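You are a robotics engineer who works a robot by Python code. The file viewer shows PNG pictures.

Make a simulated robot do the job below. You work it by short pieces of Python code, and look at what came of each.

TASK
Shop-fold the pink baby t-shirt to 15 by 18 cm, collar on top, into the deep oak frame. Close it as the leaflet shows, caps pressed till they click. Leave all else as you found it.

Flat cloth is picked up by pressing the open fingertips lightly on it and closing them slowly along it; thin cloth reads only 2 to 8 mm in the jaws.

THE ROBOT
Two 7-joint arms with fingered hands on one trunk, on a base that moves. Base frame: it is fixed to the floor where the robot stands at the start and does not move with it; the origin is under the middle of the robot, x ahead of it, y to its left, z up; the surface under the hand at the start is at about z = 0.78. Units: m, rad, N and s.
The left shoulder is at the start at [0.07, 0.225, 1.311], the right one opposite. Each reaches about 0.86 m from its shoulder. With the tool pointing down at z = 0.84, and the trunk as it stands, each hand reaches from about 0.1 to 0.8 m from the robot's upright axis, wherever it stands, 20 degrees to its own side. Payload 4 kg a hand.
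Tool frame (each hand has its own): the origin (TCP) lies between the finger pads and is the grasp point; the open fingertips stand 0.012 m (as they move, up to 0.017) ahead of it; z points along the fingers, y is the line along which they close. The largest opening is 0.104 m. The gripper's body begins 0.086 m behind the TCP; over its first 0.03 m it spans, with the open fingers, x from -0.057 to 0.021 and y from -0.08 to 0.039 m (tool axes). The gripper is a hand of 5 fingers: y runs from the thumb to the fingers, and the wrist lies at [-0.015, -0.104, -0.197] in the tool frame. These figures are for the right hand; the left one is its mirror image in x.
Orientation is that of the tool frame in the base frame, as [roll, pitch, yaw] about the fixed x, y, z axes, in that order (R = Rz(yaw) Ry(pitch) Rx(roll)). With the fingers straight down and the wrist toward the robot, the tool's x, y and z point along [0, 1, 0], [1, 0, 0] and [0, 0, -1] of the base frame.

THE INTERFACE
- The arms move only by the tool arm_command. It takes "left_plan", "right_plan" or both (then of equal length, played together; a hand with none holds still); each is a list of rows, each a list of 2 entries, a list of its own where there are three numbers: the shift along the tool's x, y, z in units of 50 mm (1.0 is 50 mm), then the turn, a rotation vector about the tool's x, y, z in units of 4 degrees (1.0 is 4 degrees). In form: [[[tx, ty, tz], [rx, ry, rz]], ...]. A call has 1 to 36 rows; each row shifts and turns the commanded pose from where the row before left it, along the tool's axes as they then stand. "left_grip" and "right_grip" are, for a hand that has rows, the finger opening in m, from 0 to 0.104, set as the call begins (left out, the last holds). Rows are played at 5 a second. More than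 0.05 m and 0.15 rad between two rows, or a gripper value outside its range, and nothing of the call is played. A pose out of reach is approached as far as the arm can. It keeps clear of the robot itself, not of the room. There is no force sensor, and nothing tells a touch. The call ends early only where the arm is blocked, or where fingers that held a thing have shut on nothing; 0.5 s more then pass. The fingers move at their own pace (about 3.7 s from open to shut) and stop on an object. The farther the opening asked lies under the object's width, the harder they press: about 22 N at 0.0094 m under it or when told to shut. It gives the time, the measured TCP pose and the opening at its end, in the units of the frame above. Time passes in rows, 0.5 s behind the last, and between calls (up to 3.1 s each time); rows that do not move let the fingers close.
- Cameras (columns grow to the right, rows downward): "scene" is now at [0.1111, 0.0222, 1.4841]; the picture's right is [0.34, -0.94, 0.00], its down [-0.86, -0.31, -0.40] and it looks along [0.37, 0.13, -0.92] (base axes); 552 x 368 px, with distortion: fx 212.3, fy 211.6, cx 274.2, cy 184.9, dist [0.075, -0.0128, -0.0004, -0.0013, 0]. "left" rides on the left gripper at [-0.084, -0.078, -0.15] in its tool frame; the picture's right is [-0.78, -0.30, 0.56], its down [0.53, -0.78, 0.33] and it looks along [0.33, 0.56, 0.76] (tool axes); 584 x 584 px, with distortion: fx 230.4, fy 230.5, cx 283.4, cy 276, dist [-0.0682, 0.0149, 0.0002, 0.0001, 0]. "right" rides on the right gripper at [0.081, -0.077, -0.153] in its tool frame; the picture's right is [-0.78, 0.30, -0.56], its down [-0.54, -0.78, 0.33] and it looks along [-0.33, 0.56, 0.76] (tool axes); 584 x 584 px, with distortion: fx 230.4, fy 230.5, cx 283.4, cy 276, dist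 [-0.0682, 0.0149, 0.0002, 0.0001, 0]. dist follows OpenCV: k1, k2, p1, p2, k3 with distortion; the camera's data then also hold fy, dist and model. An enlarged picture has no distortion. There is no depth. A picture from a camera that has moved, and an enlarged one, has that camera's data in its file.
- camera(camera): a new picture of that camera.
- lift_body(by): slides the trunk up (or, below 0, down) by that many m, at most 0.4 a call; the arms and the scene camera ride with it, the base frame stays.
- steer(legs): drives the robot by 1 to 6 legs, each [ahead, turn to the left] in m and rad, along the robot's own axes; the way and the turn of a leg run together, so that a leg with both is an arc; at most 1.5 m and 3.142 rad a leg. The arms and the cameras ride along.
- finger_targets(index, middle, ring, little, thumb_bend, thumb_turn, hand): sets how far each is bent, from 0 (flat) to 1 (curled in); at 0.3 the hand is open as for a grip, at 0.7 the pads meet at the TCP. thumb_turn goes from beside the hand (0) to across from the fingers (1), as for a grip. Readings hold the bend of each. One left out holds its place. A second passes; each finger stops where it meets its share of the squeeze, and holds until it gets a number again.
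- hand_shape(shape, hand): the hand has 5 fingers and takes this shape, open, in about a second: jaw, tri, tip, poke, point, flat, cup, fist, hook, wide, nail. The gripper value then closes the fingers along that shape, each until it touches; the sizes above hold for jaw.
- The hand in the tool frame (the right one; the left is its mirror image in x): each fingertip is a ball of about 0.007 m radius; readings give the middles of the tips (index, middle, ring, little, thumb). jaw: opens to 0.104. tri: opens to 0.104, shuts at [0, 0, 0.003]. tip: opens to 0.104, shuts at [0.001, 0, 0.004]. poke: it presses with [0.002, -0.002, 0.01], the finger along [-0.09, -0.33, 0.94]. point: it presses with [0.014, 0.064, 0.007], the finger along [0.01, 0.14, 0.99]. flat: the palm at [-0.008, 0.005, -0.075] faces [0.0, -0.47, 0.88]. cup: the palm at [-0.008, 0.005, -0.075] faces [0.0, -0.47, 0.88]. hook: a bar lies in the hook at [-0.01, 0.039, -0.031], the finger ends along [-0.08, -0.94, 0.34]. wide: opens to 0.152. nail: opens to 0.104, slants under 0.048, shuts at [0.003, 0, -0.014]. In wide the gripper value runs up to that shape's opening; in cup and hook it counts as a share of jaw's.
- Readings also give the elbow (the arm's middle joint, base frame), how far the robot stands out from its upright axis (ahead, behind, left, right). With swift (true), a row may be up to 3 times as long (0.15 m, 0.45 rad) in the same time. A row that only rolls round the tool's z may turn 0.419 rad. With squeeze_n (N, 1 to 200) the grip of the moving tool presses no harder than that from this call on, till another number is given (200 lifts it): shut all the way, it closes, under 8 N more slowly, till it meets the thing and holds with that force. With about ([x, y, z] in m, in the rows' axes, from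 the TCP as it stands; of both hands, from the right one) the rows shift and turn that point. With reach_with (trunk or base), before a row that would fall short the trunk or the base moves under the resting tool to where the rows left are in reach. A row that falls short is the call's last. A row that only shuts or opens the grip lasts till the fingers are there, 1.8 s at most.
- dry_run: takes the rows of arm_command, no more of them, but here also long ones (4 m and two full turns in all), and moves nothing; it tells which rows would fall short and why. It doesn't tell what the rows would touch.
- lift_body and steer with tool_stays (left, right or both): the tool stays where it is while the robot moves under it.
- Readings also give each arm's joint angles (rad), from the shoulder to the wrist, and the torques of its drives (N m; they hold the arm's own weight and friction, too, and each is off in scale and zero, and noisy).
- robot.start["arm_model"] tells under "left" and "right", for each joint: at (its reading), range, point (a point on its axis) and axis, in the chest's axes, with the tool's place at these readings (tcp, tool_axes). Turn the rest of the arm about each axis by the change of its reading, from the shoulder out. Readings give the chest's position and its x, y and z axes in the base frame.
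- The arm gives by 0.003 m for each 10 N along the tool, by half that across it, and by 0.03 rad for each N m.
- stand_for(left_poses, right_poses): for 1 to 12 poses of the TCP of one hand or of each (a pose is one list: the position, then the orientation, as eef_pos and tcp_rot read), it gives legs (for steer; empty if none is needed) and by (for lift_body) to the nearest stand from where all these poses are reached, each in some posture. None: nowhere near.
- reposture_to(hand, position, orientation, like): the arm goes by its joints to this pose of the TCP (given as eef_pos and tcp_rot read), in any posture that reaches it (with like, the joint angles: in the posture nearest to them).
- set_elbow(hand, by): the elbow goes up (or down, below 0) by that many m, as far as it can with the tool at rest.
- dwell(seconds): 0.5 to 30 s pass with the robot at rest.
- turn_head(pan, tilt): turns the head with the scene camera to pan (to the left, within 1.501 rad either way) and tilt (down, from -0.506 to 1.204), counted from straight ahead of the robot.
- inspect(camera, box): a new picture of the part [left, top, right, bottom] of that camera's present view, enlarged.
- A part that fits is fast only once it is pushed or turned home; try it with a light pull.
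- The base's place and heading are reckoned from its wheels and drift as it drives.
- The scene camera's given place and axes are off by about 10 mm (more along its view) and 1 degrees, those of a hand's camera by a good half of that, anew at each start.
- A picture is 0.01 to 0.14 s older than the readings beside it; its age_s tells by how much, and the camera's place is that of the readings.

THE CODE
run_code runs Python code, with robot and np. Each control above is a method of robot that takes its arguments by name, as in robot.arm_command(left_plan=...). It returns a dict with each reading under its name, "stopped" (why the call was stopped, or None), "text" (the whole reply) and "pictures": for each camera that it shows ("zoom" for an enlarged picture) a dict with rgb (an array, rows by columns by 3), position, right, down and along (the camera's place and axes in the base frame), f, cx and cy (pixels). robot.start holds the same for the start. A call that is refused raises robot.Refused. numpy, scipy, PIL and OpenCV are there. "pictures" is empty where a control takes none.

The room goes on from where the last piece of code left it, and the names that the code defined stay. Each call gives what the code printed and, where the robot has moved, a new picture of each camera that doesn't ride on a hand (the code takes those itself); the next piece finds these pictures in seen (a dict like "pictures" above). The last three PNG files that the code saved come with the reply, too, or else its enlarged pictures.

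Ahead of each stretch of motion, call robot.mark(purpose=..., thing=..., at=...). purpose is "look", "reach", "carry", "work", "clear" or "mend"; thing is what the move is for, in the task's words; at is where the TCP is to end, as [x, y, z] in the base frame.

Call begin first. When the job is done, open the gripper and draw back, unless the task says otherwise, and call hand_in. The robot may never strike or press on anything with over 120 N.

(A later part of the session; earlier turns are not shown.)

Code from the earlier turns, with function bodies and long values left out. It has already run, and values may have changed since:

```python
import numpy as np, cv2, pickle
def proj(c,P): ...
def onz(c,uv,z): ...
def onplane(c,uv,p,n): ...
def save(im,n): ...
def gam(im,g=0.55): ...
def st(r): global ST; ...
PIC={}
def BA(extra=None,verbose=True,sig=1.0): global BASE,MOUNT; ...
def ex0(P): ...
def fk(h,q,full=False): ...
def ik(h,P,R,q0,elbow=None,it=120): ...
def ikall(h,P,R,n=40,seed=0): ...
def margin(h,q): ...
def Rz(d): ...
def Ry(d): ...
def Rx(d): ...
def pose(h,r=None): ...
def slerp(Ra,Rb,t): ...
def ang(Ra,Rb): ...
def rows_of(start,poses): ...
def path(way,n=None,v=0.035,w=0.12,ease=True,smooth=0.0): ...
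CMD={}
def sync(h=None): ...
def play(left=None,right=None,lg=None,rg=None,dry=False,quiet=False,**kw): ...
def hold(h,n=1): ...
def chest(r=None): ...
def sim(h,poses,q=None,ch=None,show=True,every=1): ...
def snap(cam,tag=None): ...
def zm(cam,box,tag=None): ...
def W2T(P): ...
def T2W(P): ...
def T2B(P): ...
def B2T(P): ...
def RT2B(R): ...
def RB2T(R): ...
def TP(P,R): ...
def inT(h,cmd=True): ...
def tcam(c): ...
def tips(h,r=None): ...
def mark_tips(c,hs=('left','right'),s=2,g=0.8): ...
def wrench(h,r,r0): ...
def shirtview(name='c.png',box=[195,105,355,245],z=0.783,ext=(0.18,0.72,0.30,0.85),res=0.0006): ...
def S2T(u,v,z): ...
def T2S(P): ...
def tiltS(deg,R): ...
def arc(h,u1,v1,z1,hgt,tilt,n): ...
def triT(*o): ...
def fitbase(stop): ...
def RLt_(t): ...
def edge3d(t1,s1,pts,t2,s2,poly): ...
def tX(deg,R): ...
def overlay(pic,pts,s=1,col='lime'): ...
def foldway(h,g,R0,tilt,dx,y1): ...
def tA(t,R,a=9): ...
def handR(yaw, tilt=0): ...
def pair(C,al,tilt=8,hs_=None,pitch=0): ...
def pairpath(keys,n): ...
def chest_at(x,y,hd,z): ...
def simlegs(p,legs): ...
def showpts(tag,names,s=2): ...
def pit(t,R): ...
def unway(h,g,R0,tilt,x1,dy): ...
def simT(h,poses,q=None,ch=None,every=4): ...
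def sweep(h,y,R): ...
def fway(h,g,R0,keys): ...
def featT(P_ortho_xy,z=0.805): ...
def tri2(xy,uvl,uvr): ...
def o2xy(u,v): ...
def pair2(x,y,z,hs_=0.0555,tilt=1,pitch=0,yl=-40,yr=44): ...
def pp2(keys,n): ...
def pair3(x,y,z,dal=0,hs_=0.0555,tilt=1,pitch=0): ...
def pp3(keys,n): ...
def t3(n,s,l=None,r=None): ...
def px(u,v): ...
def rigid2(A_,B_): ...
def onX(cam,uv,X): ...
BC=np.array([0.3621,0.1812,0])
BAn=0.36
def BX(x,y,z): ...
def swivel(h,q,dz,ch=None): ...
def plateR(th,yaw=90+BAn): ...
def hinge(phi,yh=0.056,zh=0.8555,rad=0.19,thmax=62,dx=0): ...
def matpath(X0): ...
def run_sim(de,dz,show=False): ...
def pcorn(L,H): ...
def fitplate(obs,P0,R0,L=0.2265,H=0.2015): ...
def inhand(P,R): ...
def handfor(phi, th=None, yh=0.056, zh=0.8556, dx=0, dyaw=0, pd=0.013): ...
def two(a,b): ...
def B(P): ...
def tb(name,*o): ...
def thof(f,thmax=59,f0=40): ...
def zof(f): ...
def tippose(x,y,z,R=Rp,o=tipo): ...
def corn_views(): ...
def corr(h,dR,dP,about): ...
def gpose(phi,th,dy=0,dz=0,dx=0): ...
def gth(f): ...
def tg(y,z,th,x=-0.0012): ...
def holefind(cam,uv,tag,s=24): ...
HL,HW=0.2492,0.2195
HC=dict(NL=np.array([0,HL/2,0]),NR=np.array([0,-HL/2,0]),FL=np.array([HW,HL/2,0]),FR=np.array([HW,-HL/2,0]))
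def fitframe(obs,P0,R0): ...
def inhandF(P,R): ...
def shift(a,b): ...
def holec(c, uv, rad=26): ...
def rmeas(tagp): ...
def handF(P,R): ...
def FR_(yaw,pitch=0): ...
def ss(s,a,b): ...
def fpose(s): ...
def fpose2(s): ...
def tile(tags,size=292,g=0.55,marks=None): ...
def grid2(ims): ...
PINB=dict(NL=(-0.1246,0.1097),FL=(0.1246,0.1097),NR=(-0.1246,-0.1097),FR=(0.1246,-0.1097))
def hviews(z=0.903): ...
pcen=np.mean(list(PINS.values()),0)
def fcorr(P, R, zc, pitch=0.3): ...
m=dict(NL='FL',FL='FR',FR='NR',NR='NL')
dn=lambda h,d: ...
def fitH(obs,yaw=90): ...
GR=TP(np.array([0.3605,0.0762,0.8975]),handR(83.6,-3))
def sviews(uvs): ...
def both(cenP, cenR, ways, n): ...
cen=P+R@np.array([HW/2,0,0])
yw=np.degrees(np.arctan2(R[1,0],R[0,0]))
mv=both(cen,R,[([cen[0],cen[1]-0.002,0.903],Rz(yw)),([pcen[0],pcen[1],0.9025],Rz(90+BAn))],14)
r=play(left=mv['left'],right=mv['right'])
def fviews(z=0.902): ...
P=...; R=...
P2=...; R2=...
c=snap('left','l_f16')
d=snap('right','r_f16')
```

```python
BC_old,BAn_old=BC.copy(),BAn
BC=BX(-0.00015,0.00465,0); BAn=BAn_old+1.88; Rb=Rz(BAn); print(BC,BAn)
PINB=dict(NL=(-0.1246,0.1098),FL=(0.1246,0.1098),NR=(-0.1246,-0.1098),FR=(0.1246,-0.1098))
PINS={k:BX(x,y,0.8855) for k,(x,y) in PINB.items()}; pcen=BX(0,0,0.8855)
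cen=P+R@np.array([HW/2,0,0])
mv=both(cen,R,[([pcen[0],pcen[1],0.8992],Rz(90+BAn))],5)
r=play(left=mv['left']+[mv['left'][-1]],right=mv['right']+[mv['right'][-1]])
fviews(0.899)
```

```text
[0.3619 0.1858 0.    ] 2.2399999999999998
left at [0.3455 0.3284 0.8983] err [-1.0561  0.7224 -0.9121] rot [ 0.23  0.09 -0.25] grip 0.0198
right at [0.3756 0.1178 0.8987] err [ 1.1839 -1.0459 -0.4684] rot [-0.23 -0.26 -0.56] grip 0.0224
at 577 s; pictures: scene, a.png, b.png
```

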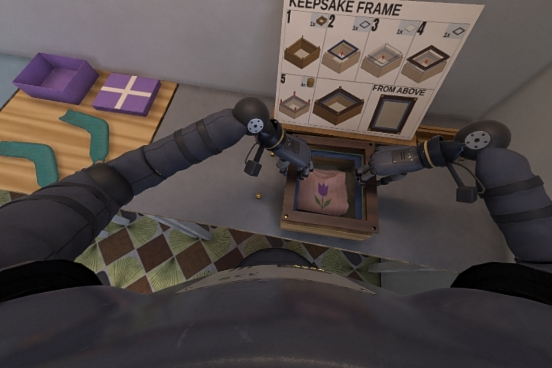

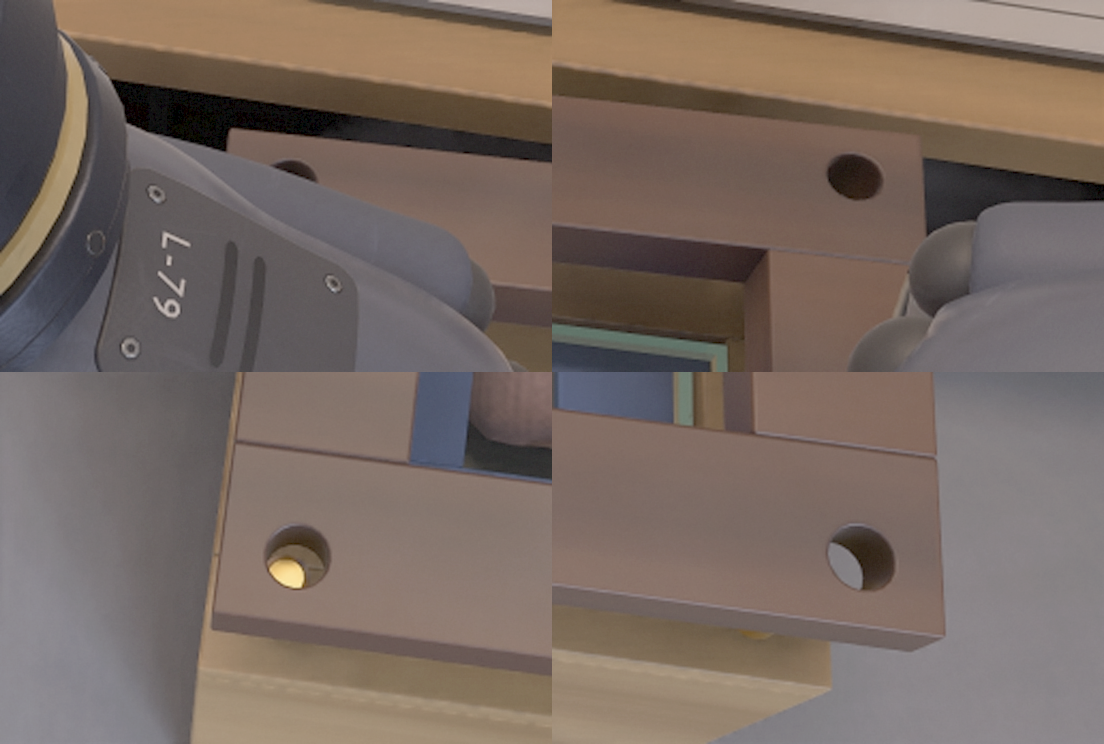

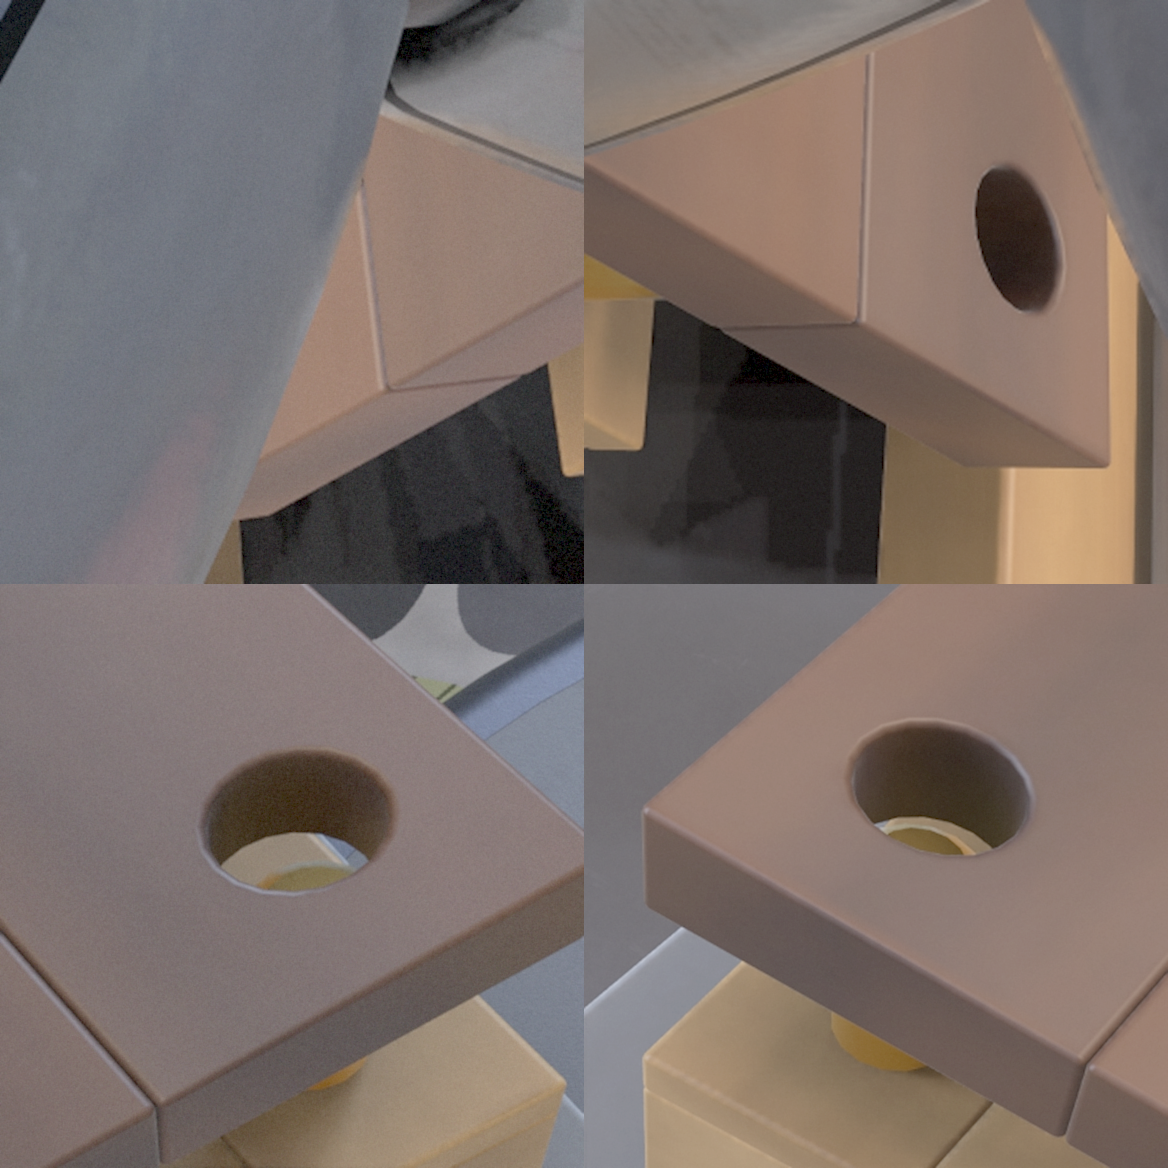

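```python
P,R=fitframe([('SNL','FL',(297,184)),('SNR','NL',(308,184)),('SFR','NR',(302,176)),('LNL','FL',(298,237))],BX(0,-HW/2,0.9),Rz(92))
print({k:B(P+R@HC[m[k]])-np.r_[PINB[k],0] for k in m})
print('pin NL top',B(onz(tcam('SNL'),(287,203),0.8855)),'corners',B(onz(tcam('SNR'),(278,315),0.8605)),B(onz(tcam('SNL'),(198,298),0.8605)),B(onz(tcam('LNL'),(565,499),0.8605)),B(onz(tcam('RNR'),(61,472),0.864)),B(onz(tcam('RFR'),(57,449),0.864)))
print('right cam hole',B(onz(tcam('RNR'),(355,203),0.903)),'pin top',B(onz(tcam('RNR'),(332,275),0.889)),'base',B(onz(tcam('RNR'),(300,448),0.864)))
```

```text
res mm [0.4 0.5 0.3 0.5] rpy [-0.22 -0.04 92.46]
{'NL': [0.2425, 0.0706, 0.8987], 'NR': [0.4915, 0.0812, 0.8997], 'FL': [0.2331, 0.2898, 0.8989], 'FR': [0.4821, 0.3005, 0.8998]}
{'NL': array([-0.0001, -0.0008,  0.8989]), 'FL': array([-0.0001,  0.0001,  0.8998]), 'FR': array([0.0008, 0.0002, 0.8997]), 'NR': array([ 0.0008, -0.0007,  0.8987])}
pin NL top [-0.1242  0.1096  0.8855] corners [-0.1348 -0.1209  0.8605] [-0.1353  0.1218  0.8605] [-0.1361  0.1217  0.8605] [-0.135  -0.1178  0.864 ] [ 0.1312 -0.118   0.864 ]
right cam hole [-0.1234 -0.1082  0.903 ] pin top [-0.1252 -0.106   0.889 ] base [-0.1249 -0.1071  0.864 ]
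at 577 s; pictures: none, as the robot has not moved
```

```python
def shiftboth(d,n):
    out={}
    for h_ in('left','right'):
        Ph,Rh=inT(h_); out[h_]=path([CMD[h_],TP(Ph+np.array(d),Rh)],n=n)
    return out
r0=ST
mv=shiftboth([-0.0003,0.0005,-0.009],6)
r=play(left=mv['left'],right=mv['right']); print(wrench('left',r,r0),wrench('right',r,r0))
fviews(0.89)
```

```text
left at [0.3454 0.3292 0.889 ] err [-0.814   1.0501 -1.2121] rot [ 0.23  0.09 -0.36] grip 0.0196
right at [0.3751 0.1186 0.8895] err [ 1.026  -0.7182 -0.6684] rot [-0.23 -0.26 -0.56] grip 0.0224
[-0.3687 -0.8822 -0.592 ] [-0.0664  0.224  -0.0305]
at 579 s; pictures: scene, a.png, b.png
```

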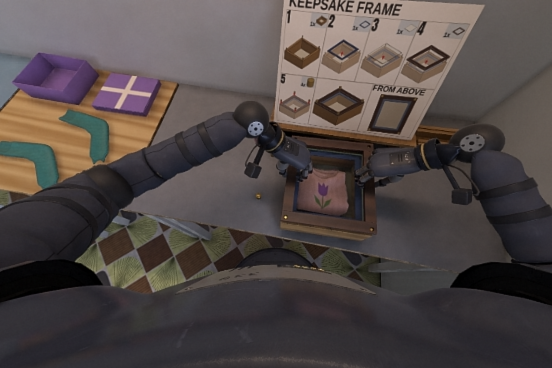

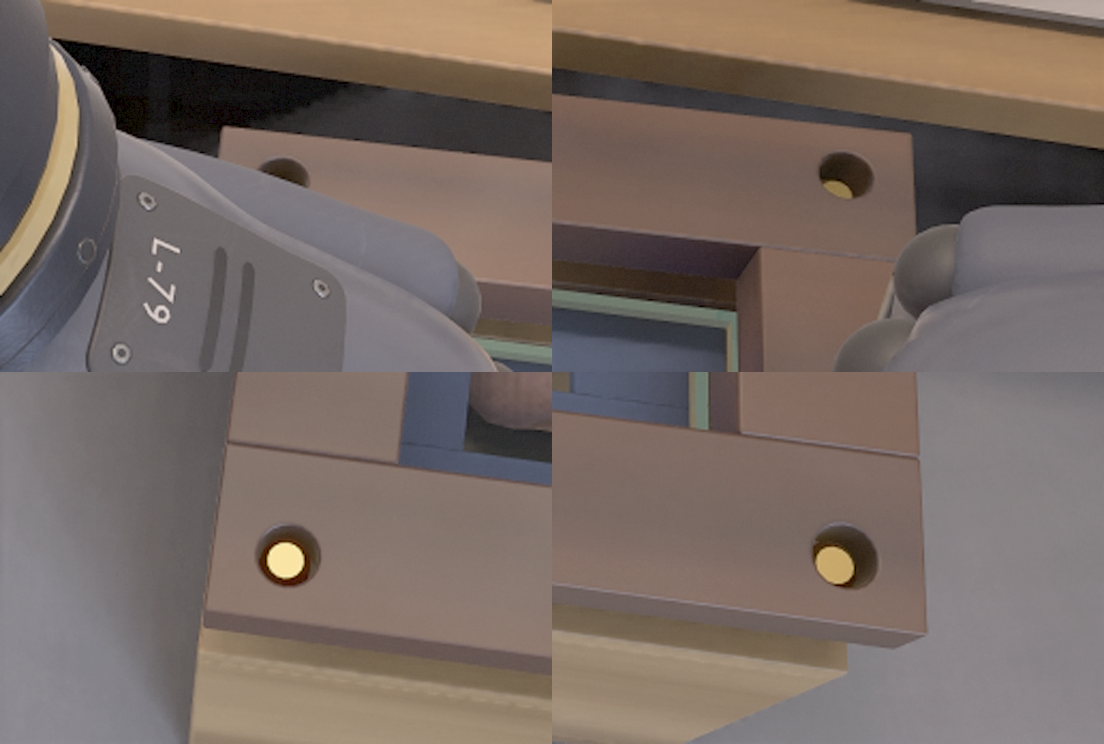

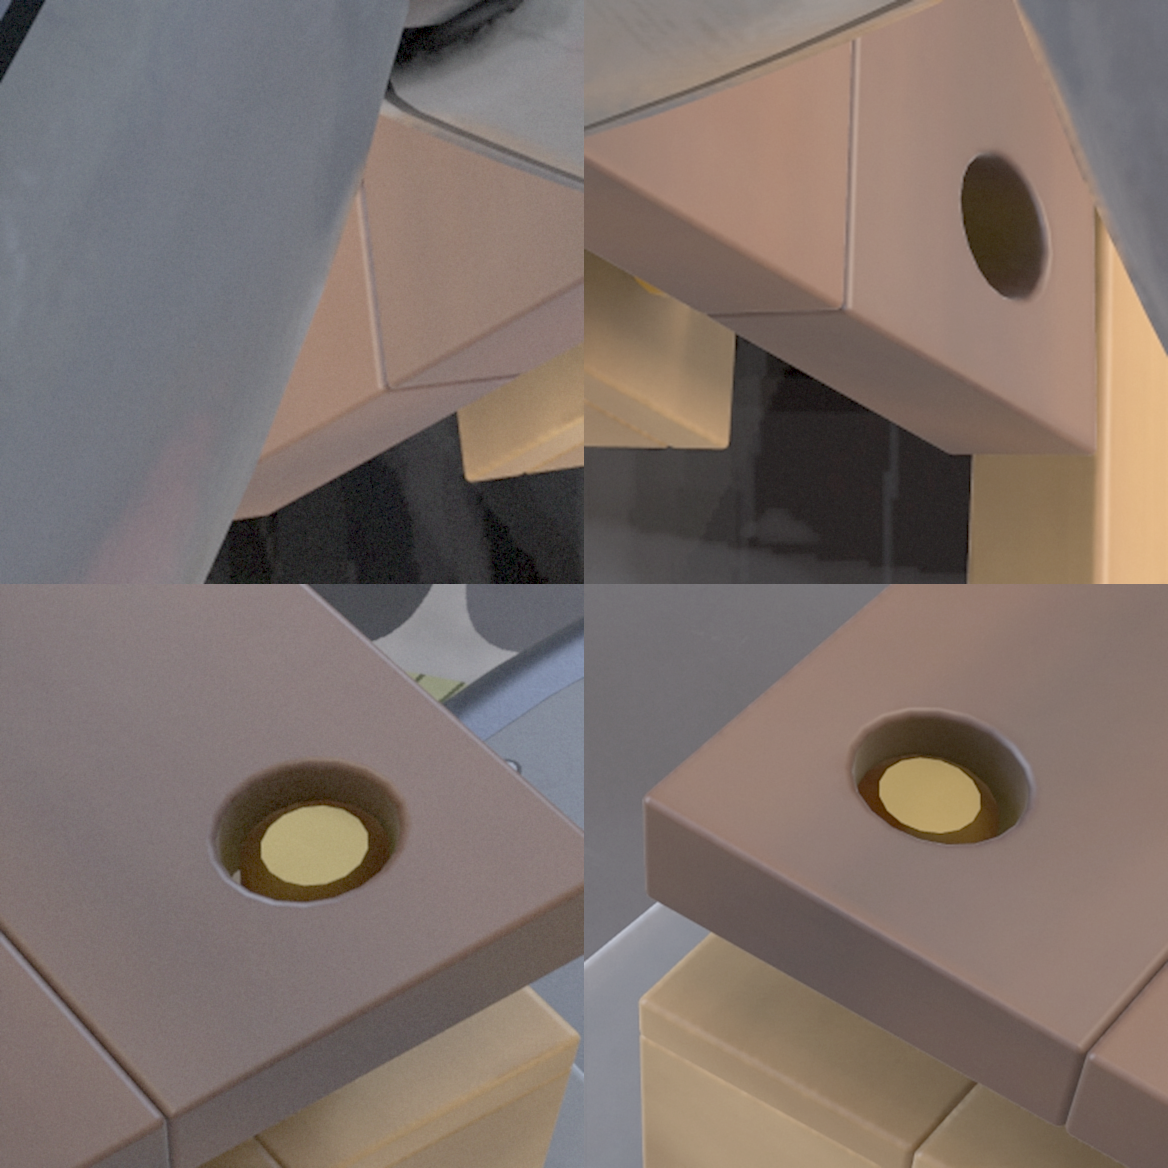

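```python
mv=shiftboth([0,0,-0.0178],7)
r=play(left=mv['left'],right=mv['right']); print(wrench('left',r,r0),wrench('right',r,r0))
fviews(0.878)
```

```text
left at [0.3449 0.3285 0.8761] err [-1.314   0.3501  3.6879] rot [-0.08 -0.18 -0.25] grip 0.0196
right at [0.3741 0.1184 0.8742] err [ 0.026  -0.9182  1.8316] rot [-0.16 -0.36 -0.56] grip 0.023
[-0.4439 -0.1277  8.2376] [ 0.6122 -0.3926  6.8418]
at 581 s; pictures: scene, a.png, b.png
```

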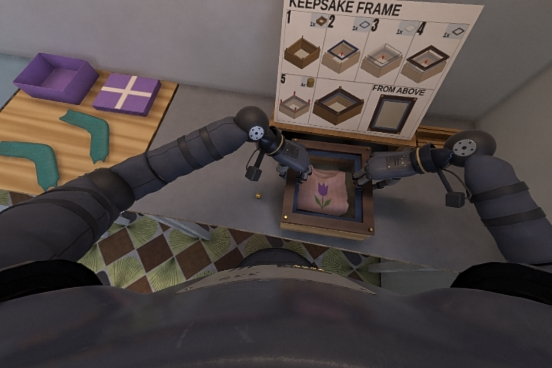

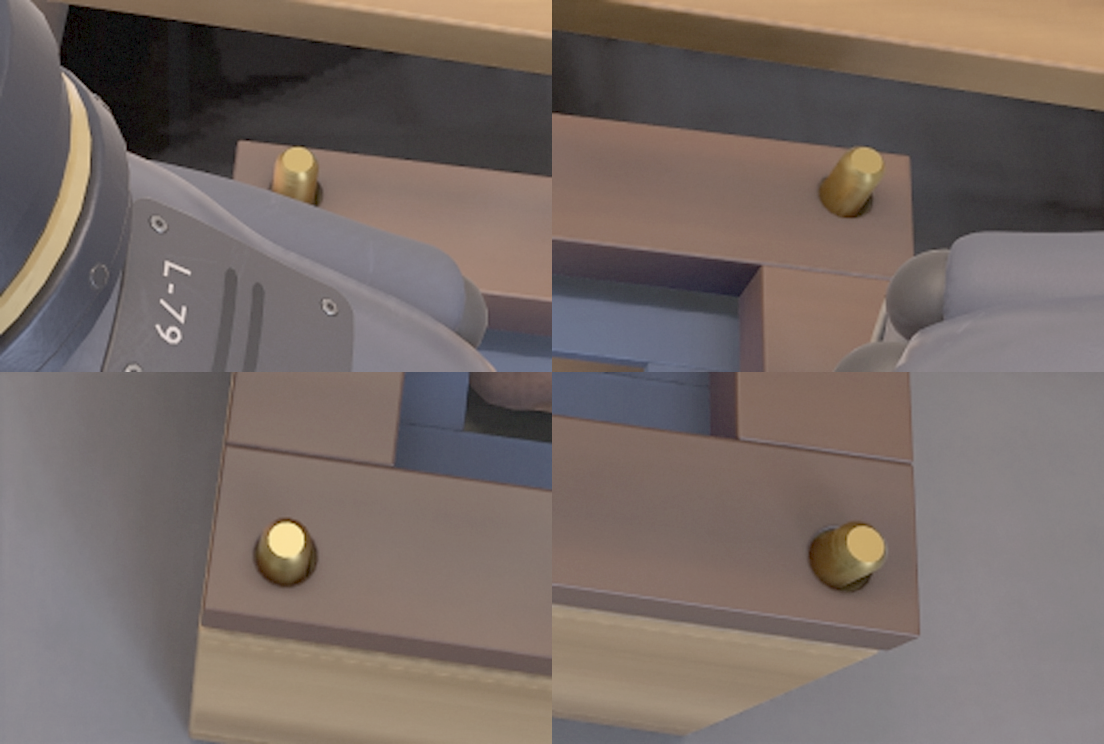

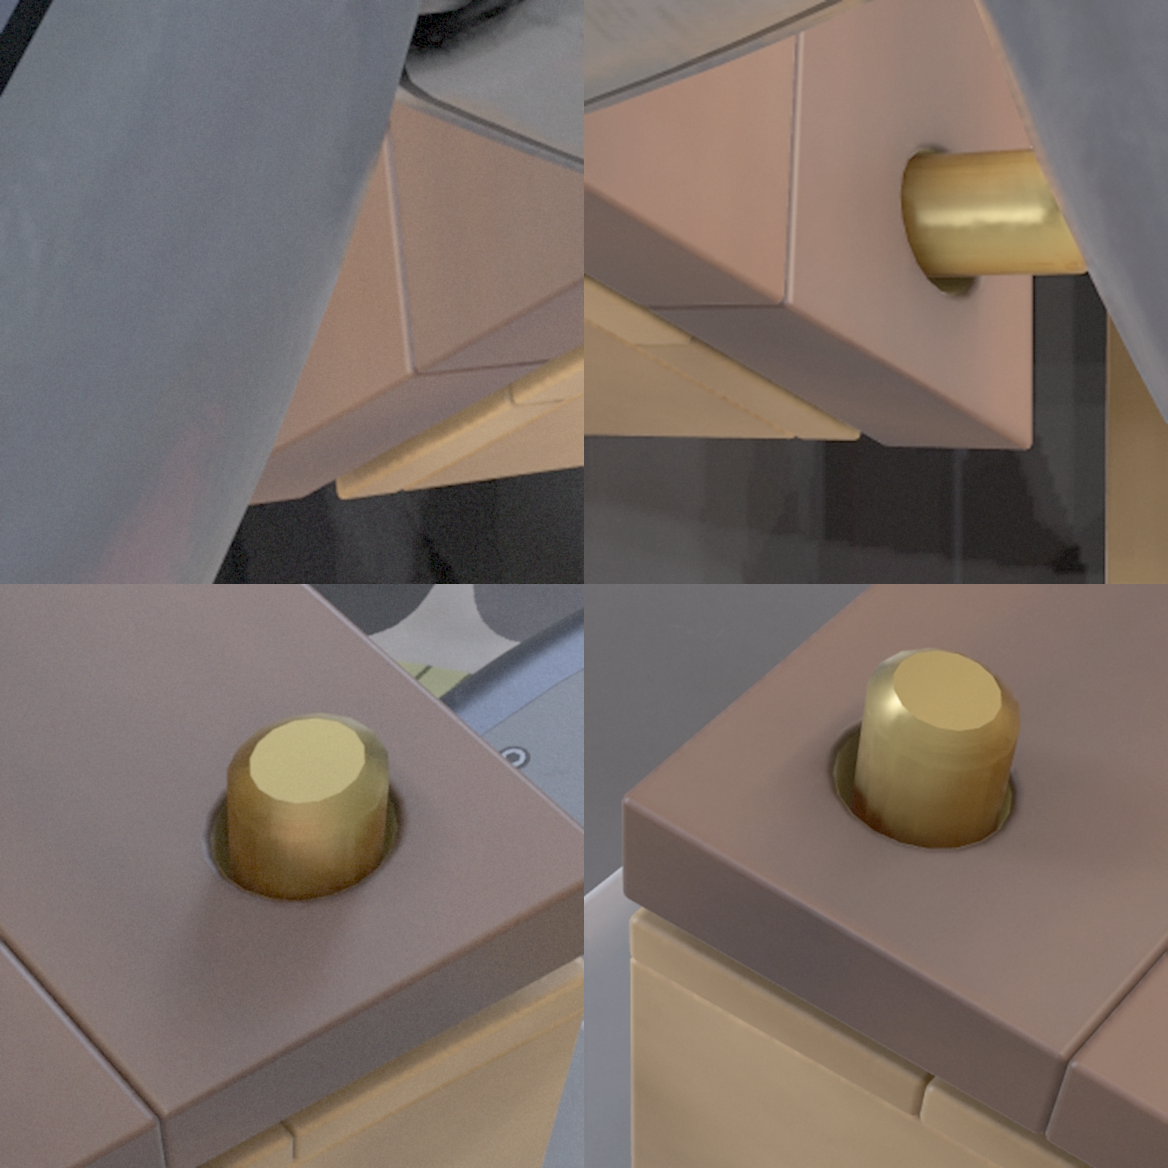

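```python
robot.mark(purpose='clear',thing='front frame',at=list(T2W(BX(0,-0.108,0.92))))
Pl,Rl_=inT('left'); Pr,Rr_=inT('right')
pl=[TP(Pl+[0,0,z],Rl_) for z in(0.003,0.004,0.004,0.005,0.008,0.016,0.028,0.04,0.046)]
pr=[TP(Pr+[0,0,z],Rr_) for z in(0.002,0.002,0.002,0.003,0.006,0.014,0.026,0.038,0.044)]
r=play(left=pl,right=pr,lg=0.036,rg=0.036)
c=snap('left','l_c0'); d=snap('right','r_c0'); save(two(gam(c['rgb'],0.55),gam(d['rgb'],0.55)),'a.png')
c=zm('scene',[235,100,425,245],'s_c0'); save(gam(c['rgb'],0.6),'c.png')
lc=tcam('l_c0'); rc=tcam('r_c0')
u,v=proj(lc,PINS['NL']); zm('left',[int(u-25),int(v-15),int(u+25),int(v+35)],'LNL')
u,v=proj(rc,PINS['NR']); zm('right',[int(u-25),int(v-15),int(u+25),int(v+35)],'RNR')
save(grid2(tile(['LNL','RNR'])),'b.png')
```

```text
left at [0.3449 0.3292 0.9178] err [-1.314   1.0501 -0.6121] rot [ 0.25 -0.02 -0.36] grip 0.0352
right at [0.3744 0.1186 0.9158] err [ 0.326  -0.7182 -0.5684] rot [-0.23 -0.26 -0.45] grip 0.0382
at 583 s; pictures: scene, a.png, c.png, b.png
```

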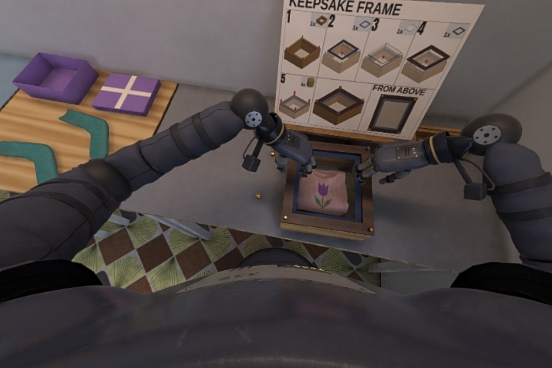

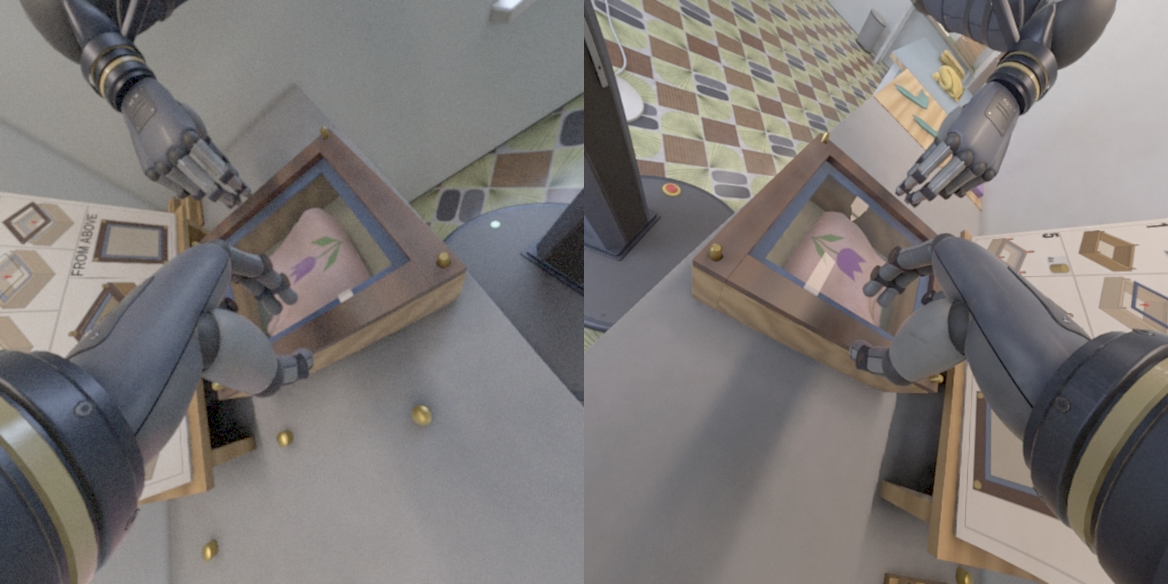

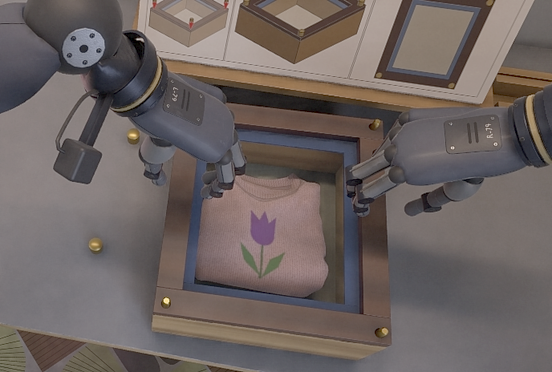

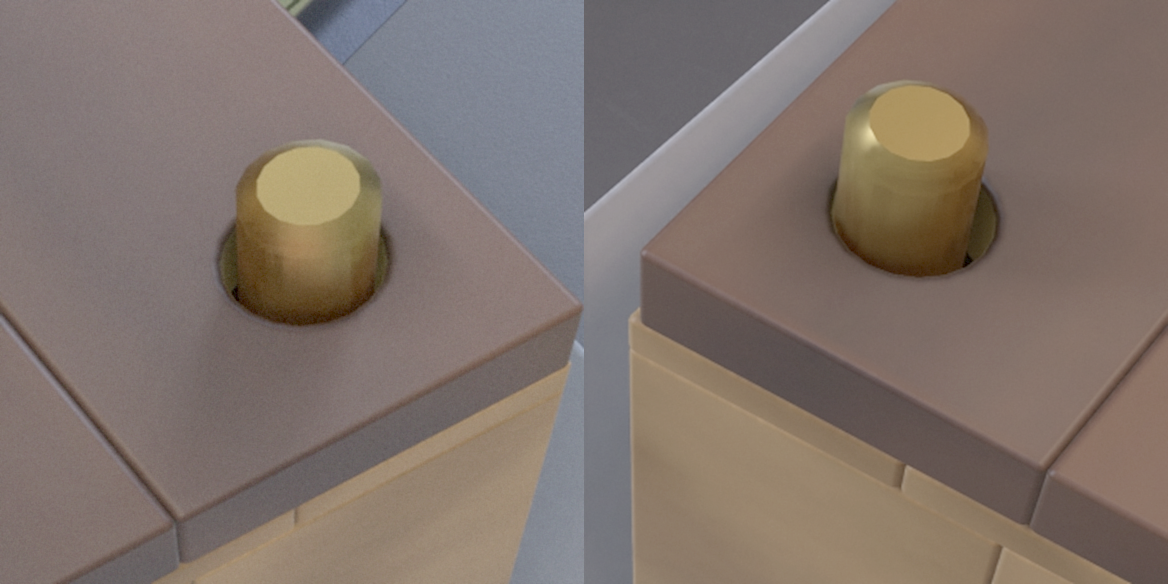

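```python
zm('left',[402,395,442,435],'cA'); zm('left',[270,423,300,453],'cB'); zm('left',[195,535,225,565],'cC'); zm('right',[366,556,394,584],'cD')
save(grid2(tile(['cA','cB','cC','cD'])),'a.png')
zm('scene',[248,189,269,203],'scA'); zm('scene',[268,144,289,158],'scB'); save(grid2(tile(['scA','scB'])),'b.png')
```

```text
at 583 s; pictures: a.png, b.png
```

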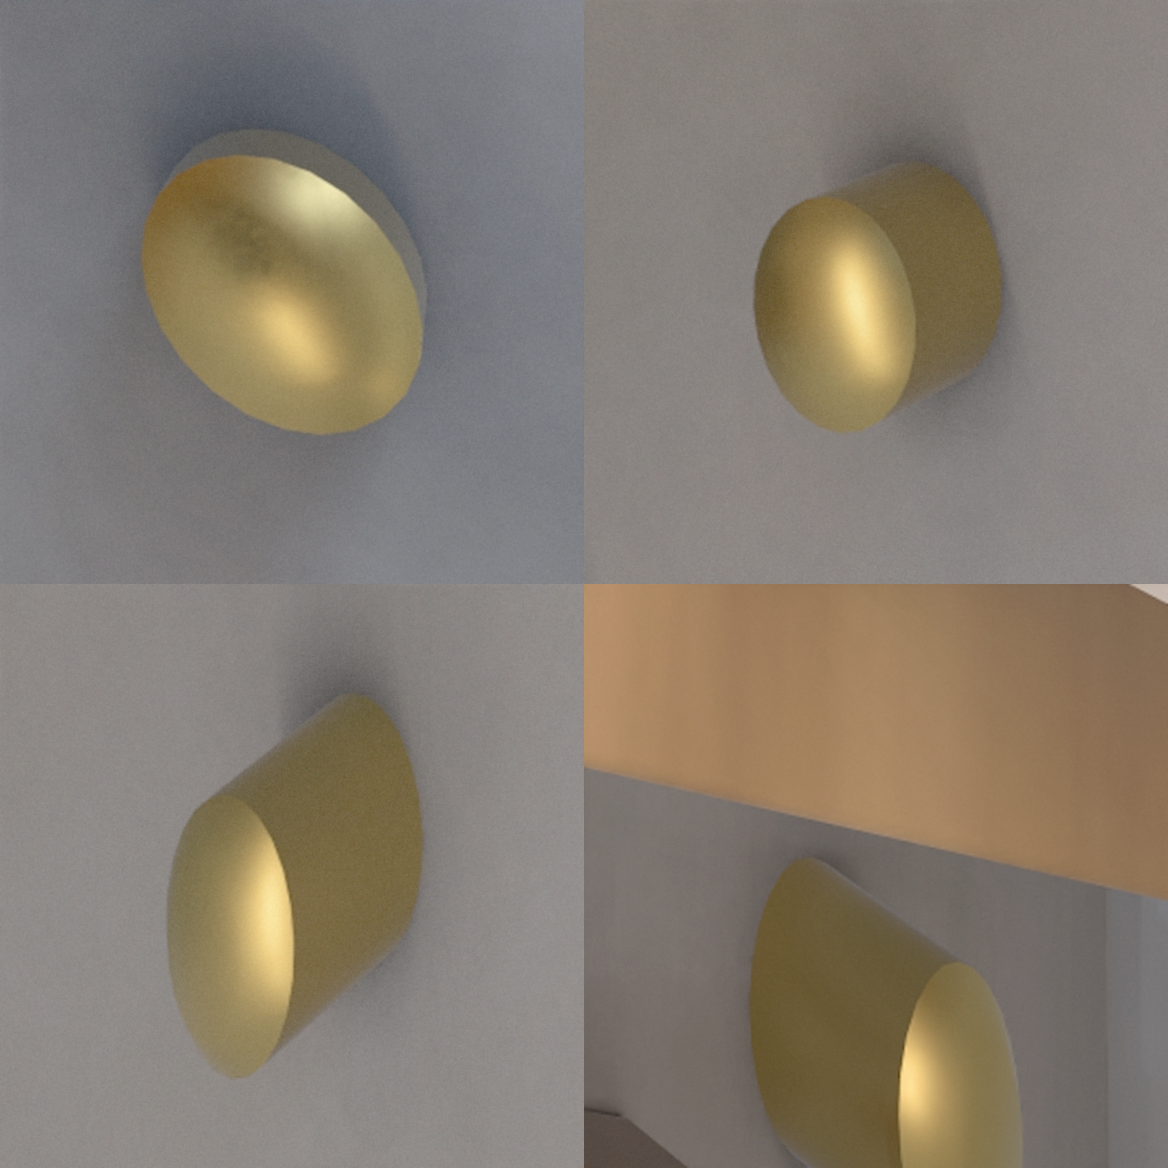

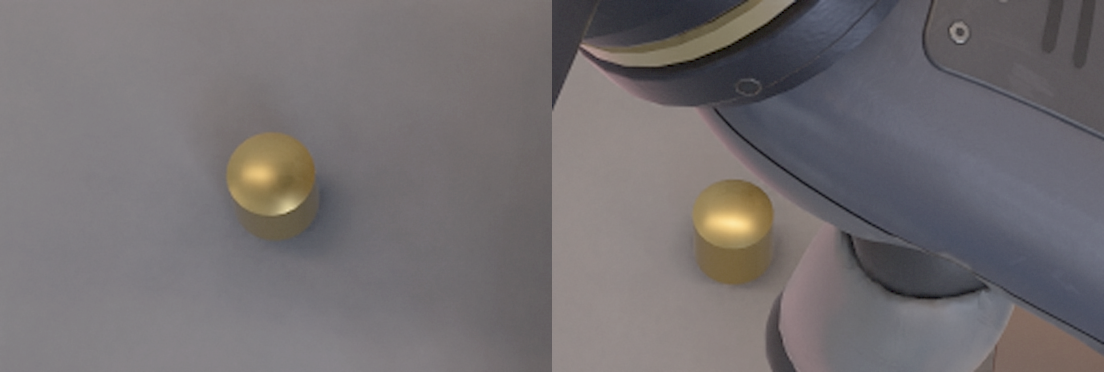

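```python
A,e=triT(('cA',1,(282,295)),('scA',1,(271,174))); print('A top',A,e)
Bc,e=triT(('cB',1,(251,314)),('scB',1,(181,213))); print('B top',Bc,e)
for z in (0.794,0.796): print(z,'dia',np.linalg.norm(onz(tcam('scA'),(227,174),z)-onz(tcam('scA'),(315,174),z)),np.linalg.norm(onz(tcam('cB'),(237,197),z)-onz(tcam('cB'),(265,431),z)),'C',onz(tcam('cC'),(231,353),z),'D',onz(tcam('cD'),(377,528),z))
print('B base',onz(tcam('cB'),(337,278),0.78),'C base',onz(tcam('cC'),(361,250),0.78),'D base',onz(tcam('cD'),(226,425),0.78), 'A base',onz(tcam('scA'),(276,199),0.78))
for h_ in(0.012,0.014,0.016,0.018): print(h_,onz(tcam('cB'),(251,314),0.78+h_),onz(tcam('cC'),(231,353),0.78+h_),onz(tcam('cD'),(377,528),0.78+h_))
# pins now
print('pin NL',triT(('LNL',1,(308,186)),('s_c0',1,(166,301))),'NR',triT(('RNR',1,(335,122)),('s_c0',1,(385,332))),PINS)
print('pin dia',np.linalg.norm(onz(tcam('LNL'),(236,200),0.884)-onz(tcam('LNL'),(382,195),0.884)))
print('frame top corner',onz(tcam('LNL'),(581,307),0.8705),onz(tcam('LNL'),(305,262),0.8705),onz(tcam('LNL'),(308,186),0.8855))
```

```text
A top [0.3129 0.3893 0.7931] [0.0005, 0.0005]
B top [0.4845 0.3731 0.7844] [0.0002, 0.0002]
0.794 dia 0.016882459907028146 0.01681535013948724 C [0.6436 0.4737 0.794 ] D [ 0.6971 -0.0928  0.794 ]
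0.796 dia 0.016829767791576206 0.01669494462311614 C [0.6409 0.4728 0.796 ] D [ 0.6941 -0.0921  0.796 ]
B base [0.4777 0.373  0.78  ] C base [0.6431 0.4739 0.78  ] D base [ 0.6964 -0.0932  0.78  ] A base [0.3126 0.3887 0.78  ]
0.012 [0.4791 0.3728 0.792 ] [0.6462 0.4745 0.792 ] [ 0.7002 -0.0934  0.792 ]
0.014 [0.4776 0.3727 0.794 ] [0.6436 0.4737 0.794 ] [ 0.6971 -0.0928  0.794 ]
0.016 [0.4762 0.3725 0.796 ] [0.6409 0.4728 0.796 ] [ 0.6941 -0.0921  0.796 ]
0.018 [0.4747 0.3724 0.798 ] [0.6383 0.472  0.798 ] [ 0.691  -0.0915  0.798 ]
pin NL (array([0.2324, 0.2911, 0.8866]), [0.0001, 0.0001]) NR (array([0.2404, 0.0739, 0.89  ]), [0.0012, 0.0012]) {'NL': array([0.2331, 0.2907, 0.8855]), 'FL': array([0.4821, 0.3004, 0.8855]), 'NR': array([0.2417, 0.0713, 0.8855]), 'FR': array([0.4907, 0.081 , 0.8855])}
pin dia 0.00799681367496096
frame top corner [0.2212 0.3019 0.8705] [0.232  0.2906 0.8705] [0.2321 0.2908 0.8855]
at 583 s; pictures: none, as the robot has not moved
```

```python
def toolpt(tag,h_,uv,x):
    c=tcam(tag); s=PIC[tag]['st']; p,R=pose(h_,s); p,R=B2T(p),RB2T(R)
    Q=onplane(c,uv,p+R[:,0]*x,R[:,0]); return (R.T@(Q-p)).round(4)
for nm,uv in (('tip',(255,192)),('DIP',(267,151)),('PIP',(319,100)),('MCP',(458,62))): print(nm,toolpt('r_f14','right',uv,0.008 if nm in('tip','MCP') else 0.017))
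zm('left',[130,380,330,580],'easL'); zm('right',[270,400,454,584],'easR'); save(grid2(tile(['easL','easR'])),'a.png')
c=zm('scene',[230,95,320,155],'seL'); save(gam(c['rgb'],0.55),'b.png')
save(grid2(tile(['r_g1z','r_m3z'])),'c.png')
```

```text
tip [0.008  0.0297 0.0043]
DIP [ 0.017   0.0328 -0.0125]
PIP [ 0.017   0.0423 -0.0326]
MCP [ 0.008   0.0392 -0.0732]
at 583 s; pictures: a.png, b.png, c.png
```

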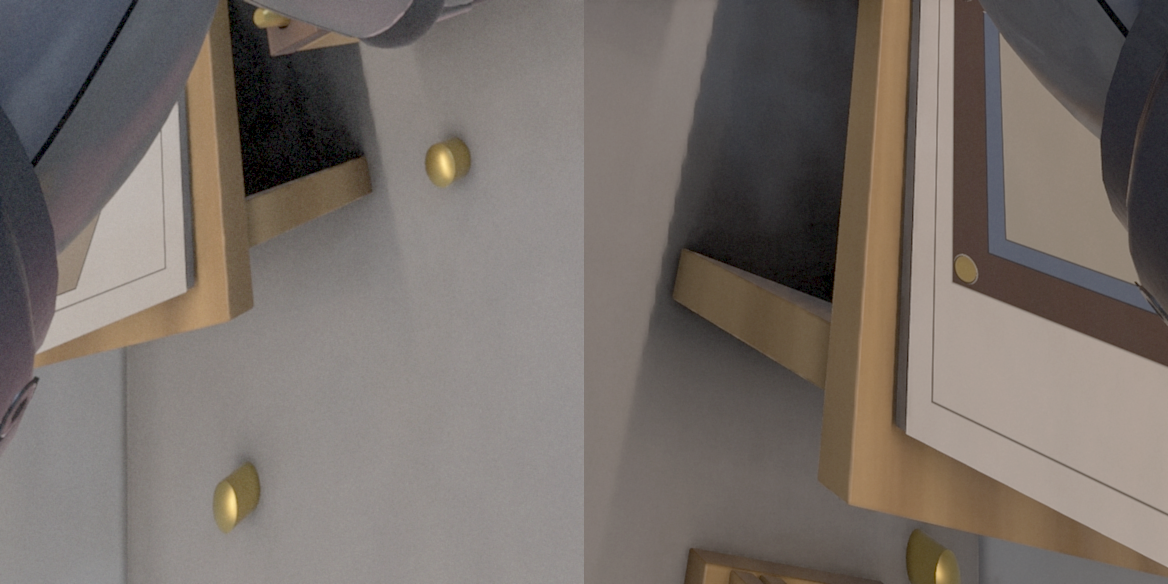

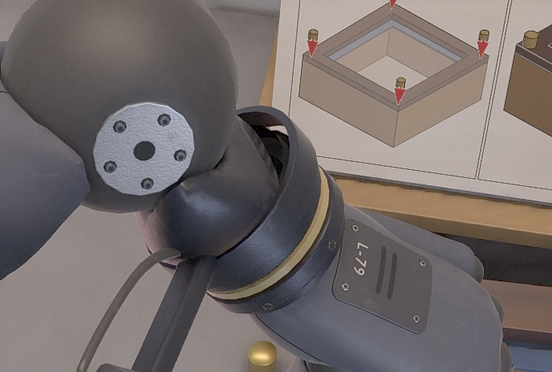

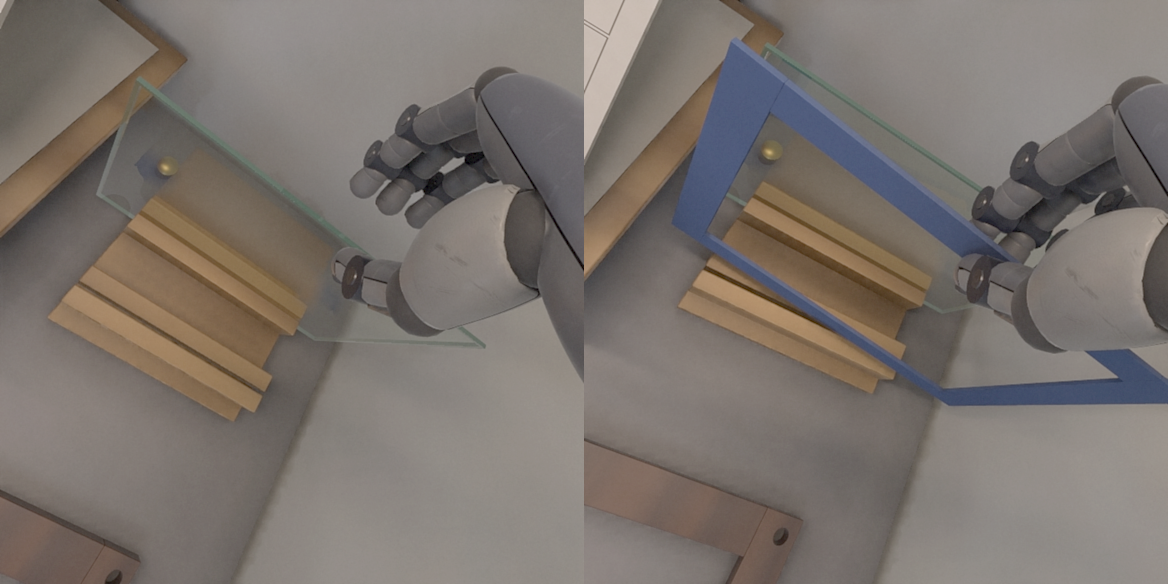

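```python
cL,cR_=tcam('easL'),tcam('easR')
print('ledge L top',onz(cL,(231,320),0.873),'bottom',[onz(cL,(254,305),z) for z in(0.858,0.861,0.864)],'edge back',onz(cL,(40,366),0.873))
print('leg L foot',onz(cL,(363,156),0.78),onz(cL,(372,191),0.78),'table back',onz(cL,(127,400),0.78),onz(cL,(128,580),0.78))
print('leaflet L corner',onz(cL,(187,291),0.88))
print('ledge R top',onz(cR_,(265,502),0.875),'leg R foot',onz(cR_,(99,249),0.782),onz(cR_,(89,299),0.782),'table back',onz(cR_,(394,560),0.782))
g=tcam('r_g1z'); print('platform back corner',onz(g,(187,59),0.875),onz(g,(0,238),0.875),'rack',onz(g,(48,317),0.79),onz(g,(155,197),0.812),onz(g,(128,228),0.812),onz(g,(62,298),0.812),onz(g,(306,308),0.812),'D',onz(g,(168,166),0.794))
print('rack corner tri',triT(('r_g1z',1,(155,197)),('r_m3z',1,(179,181))),'D tri',triT(('r_g1z',1,(168,166)),('cD',1,(377,528))))
print('platform corner tri',triT(('r_g1z',1,(187,59)),('r_m3z',1,(200,36))))
```

```text
ledge L top [0.5288 0.3933 0.873 ] bottom [array([0.5337, 0.3934, 0.858 ]), array([0.5301, 0.3929, 0.861 ]), array([0.5265, 0.3923, 0.864 ])] edge back [0.6581 0.3932 0.873 ]
leg L foot [0.5343 0.3596 0.78  ] [0.5326 0.3752 0.78  ] table back [0.7416 0.4349 0.78  ] [0.742  0.5025 0.78  ]
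leaflet L corner [0.5437 0.3807 0.88  ]
ledge R top [ 0.5271 -0.0561  0.875 ] leg R foot [ 0.5307 -0.023   0.782 ] [ 0.5307 -0.0386  0.782 ] table back [ 0.7375 -0.0894  0.782 ]
platform back corner [ 0.7437 -0.0574  0.875 ] [ 0.5837 -0.0599  0.875 ] rack [ 0.5637 -0.1039  0.79  ] [ 0.6646 -0.1052  0.812 ] [ 0.6348 -0.1052  0.812 ] [ 0.5764 -0.1029  0.812 ] [ 0.66   -0.2646  0.812 ] D [ 0.6973 -0.0961  0.794 ]
rack corner tri (array([ 0.6687, -0.1045,  0.7978]), [0.0005, 0.0005]) D tri (array([ 0.6982, -0.0946,  0.7927]), [0.0016, 0.0016])
platform corner tri (array([ 0.7437, -0.0581,  0.8739]), [0.001, 0.001])
at 583 s; pictures: none, as the robot has not moved
```

```python
CA=np.array([0.3127,0.389,0]); RL0=handR(-88,0)
robot.mark(purpose='reach',thing='brass cap 1',at=list(T2W(CA+[0,0,0.7935])))
pl=path([CMD['left'],TP(np.array([0.335,0.355,0.915]),RL0),TP(CA+[0.002,-0.002,0.87],RL0),TP(CA+[0,0,0.82],RL0)],n=11,smooth=0.25)
simT('left',pl)
r=play(left=pl,lg=0.03)
c=zm('left',[230,250,350,370],'lc1'); d=zm('scene',[225,170,285,210],'sc1'); save(two(gam(c['rgb'],0.55),gam(d['rgb'],0.55)),'a.png')
print(r['left_fingertips'],B2T(tips('left'))[[0,1,4]])
```

```text
l 0 e0.000 [ 0.73  0.39 -1.09  1.86  1.15 -1.28 -0.52] elb [0.191 0.65  1.053] wr [0.365 0.401 1.117]
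l 4 e0.000 [ 0.63  0.56 -1.06  1.93  1.2  -1.2  -0.65] elb [0.146 0.696 1.053] wr [0.343 0.458 1.089]
l 8 e0.000 [ 0.52  0.65 -1.07  1.88  1.21 -1.09 -0.81] elb [0.108 0.715 1.049] wr [0.325 0.493 1.034]
l 10 e0.000 [ 0.51  0.65 -1.08  1.84  1.21 -1.06 -0.84] elb [0.105 0.712 1.044] wr [0.324 0.494 1.017]
left at [0.2926 0.4212 0.8199] err [-0.8631  1.2378 -0.1   ] rot [ 0.08  0.12 -0.14] grip 0.03
[[-0.0077, 0.0214, 0.0041], [0.0097, 0.0221, 0.0043], [0.0254, -0.0068, -0.0567], [0.0369, -0.0078, -0.0622], [0.0002, -0.0223, 0.0027]] [[0.3049 0.3687 0.8158]
 [0.3224 0.3685 0.8155]
 [0.3114 0.4126 0.8172]]
at 585 s; pictures: scene, a.png
```

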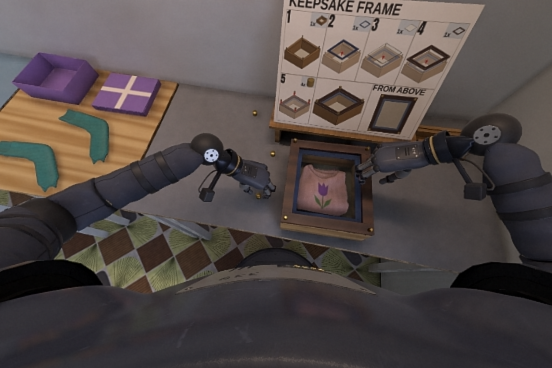

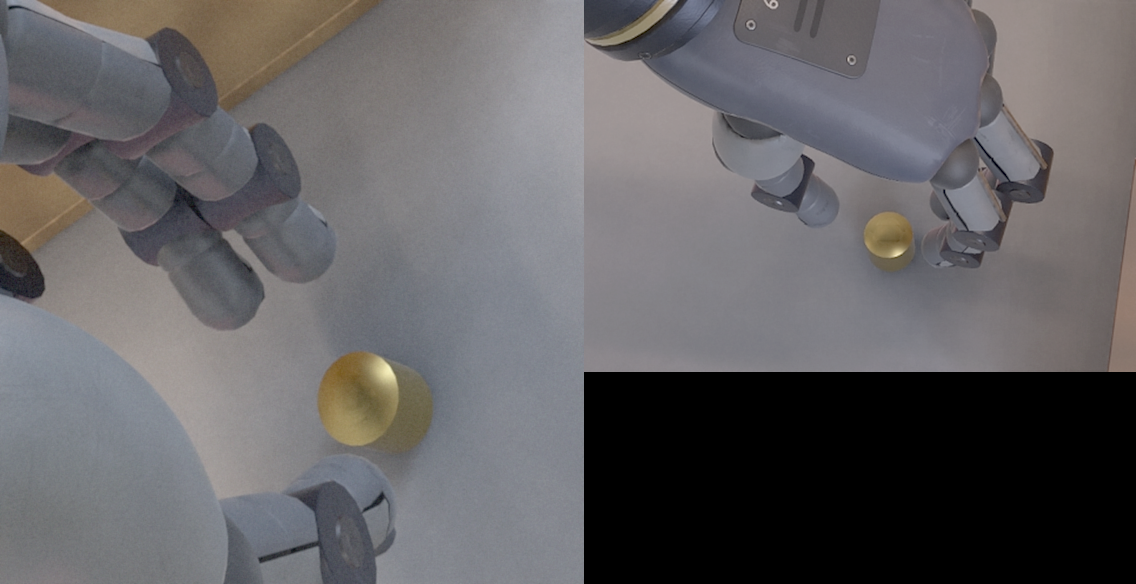

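```python
print(triT(('lc1',1,(358,398)),('sc1',1,(304,236))),triT(('lc1',1,(358,398)),('cA',1,(282,295))))
print(onz(tcam('lc1'),(358,398),0.794),onz(tcam('sc1'),(304,236),0.794),inT('left',False)[0])
T_=B2T(tips('left')); print([np.round(proj(tcam('lc1'),T_[i]),0) for i in(0,1,4)],[np.round(proj(tcam('sc1'),T_[i]),0) for i in(0,1,4)])
```

```text
(array([0.313 , 0.3891, 0.7917]), [0.0001, 0.0001]) (array([0.3127, 0.3897, 0.793 ]), [0.0002, 0.0002])
[0.3121 0.39   0.794 ] [0.3122 0.3888 0.794 ] [0.3119 0.3903 0.8199]
[array([291., 251.]), array([215., 296.]), array([337., 510.])] [array([353., 243.]), array([364., 196.]), array([229., 202.])]
at 585 s; pictures: none, as the robot has not moved
```

```python
r0=ST
r=play(left=path([CMD['left'],TP(CA+[0.0005,0,0.7932],RL0)],n=4),lg=0.026); print(wrench('left',r,r0))
r=play(left=hold('left',3),lg=0.0,squeeze_n=10); print(r['left_gripper_width'],r['left_fingertips'])
zm('left',[250,270,340,360],'lc2')
robot.mark(purpose='carry',thing='brass cap 1',at=list(T2W(PINS['NL'])))
r=play(left=path([CMD['left'],TP(CA+[0.0005,0,0.815],RL0)],n=3)); print(r['left_gripper_width'],r['left_fingertips'])
c=zm('left',[250,270,340,360],'lc3'); d=zm('scene',[240,180,276,204],'sc3'); save(grid2(tile(['lc2','lc3','sc3'])),'a.png')
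```

```text
left at [0.2934 0.4217 0.7934] err [-0.5612  1.6947  0.2   ] rot [ 0.08  0.12 -0.14] grip 0.0264
[-0.0162  0.8272  1.2856]
left at [0.2932 0.4216 0.7934] err [-0.7612  1.5947  0.2   ] rot [ 0.08  0.12 -0.14] grip 0.006
0.006 [[-0.0087, 0.0098, 0.0039], [0.0091, 0.0103, 0.0038], [0.0238, -0.0062, -0.0632], [0.0363, -0.0085, -0.0688], [-0.0001, -0.0123, 0.0036]]
left at [0.2929 0.4209 0.8151] err [-1.0612  0.8947  0.1   ] rot [ 0.09  0.01 -0.14] grip 0.0056
0.0056 [[-0.0084, 0.0081, 0.0046], [0.0091, 0.0103, 0.0038], [0.0248, -0.0041, -0.0655], [0.0372, -0.0065, -0.0714], [-0.0001, -0.0123, 0.0036]]
at 589 s; pictures: scene, a.png
```

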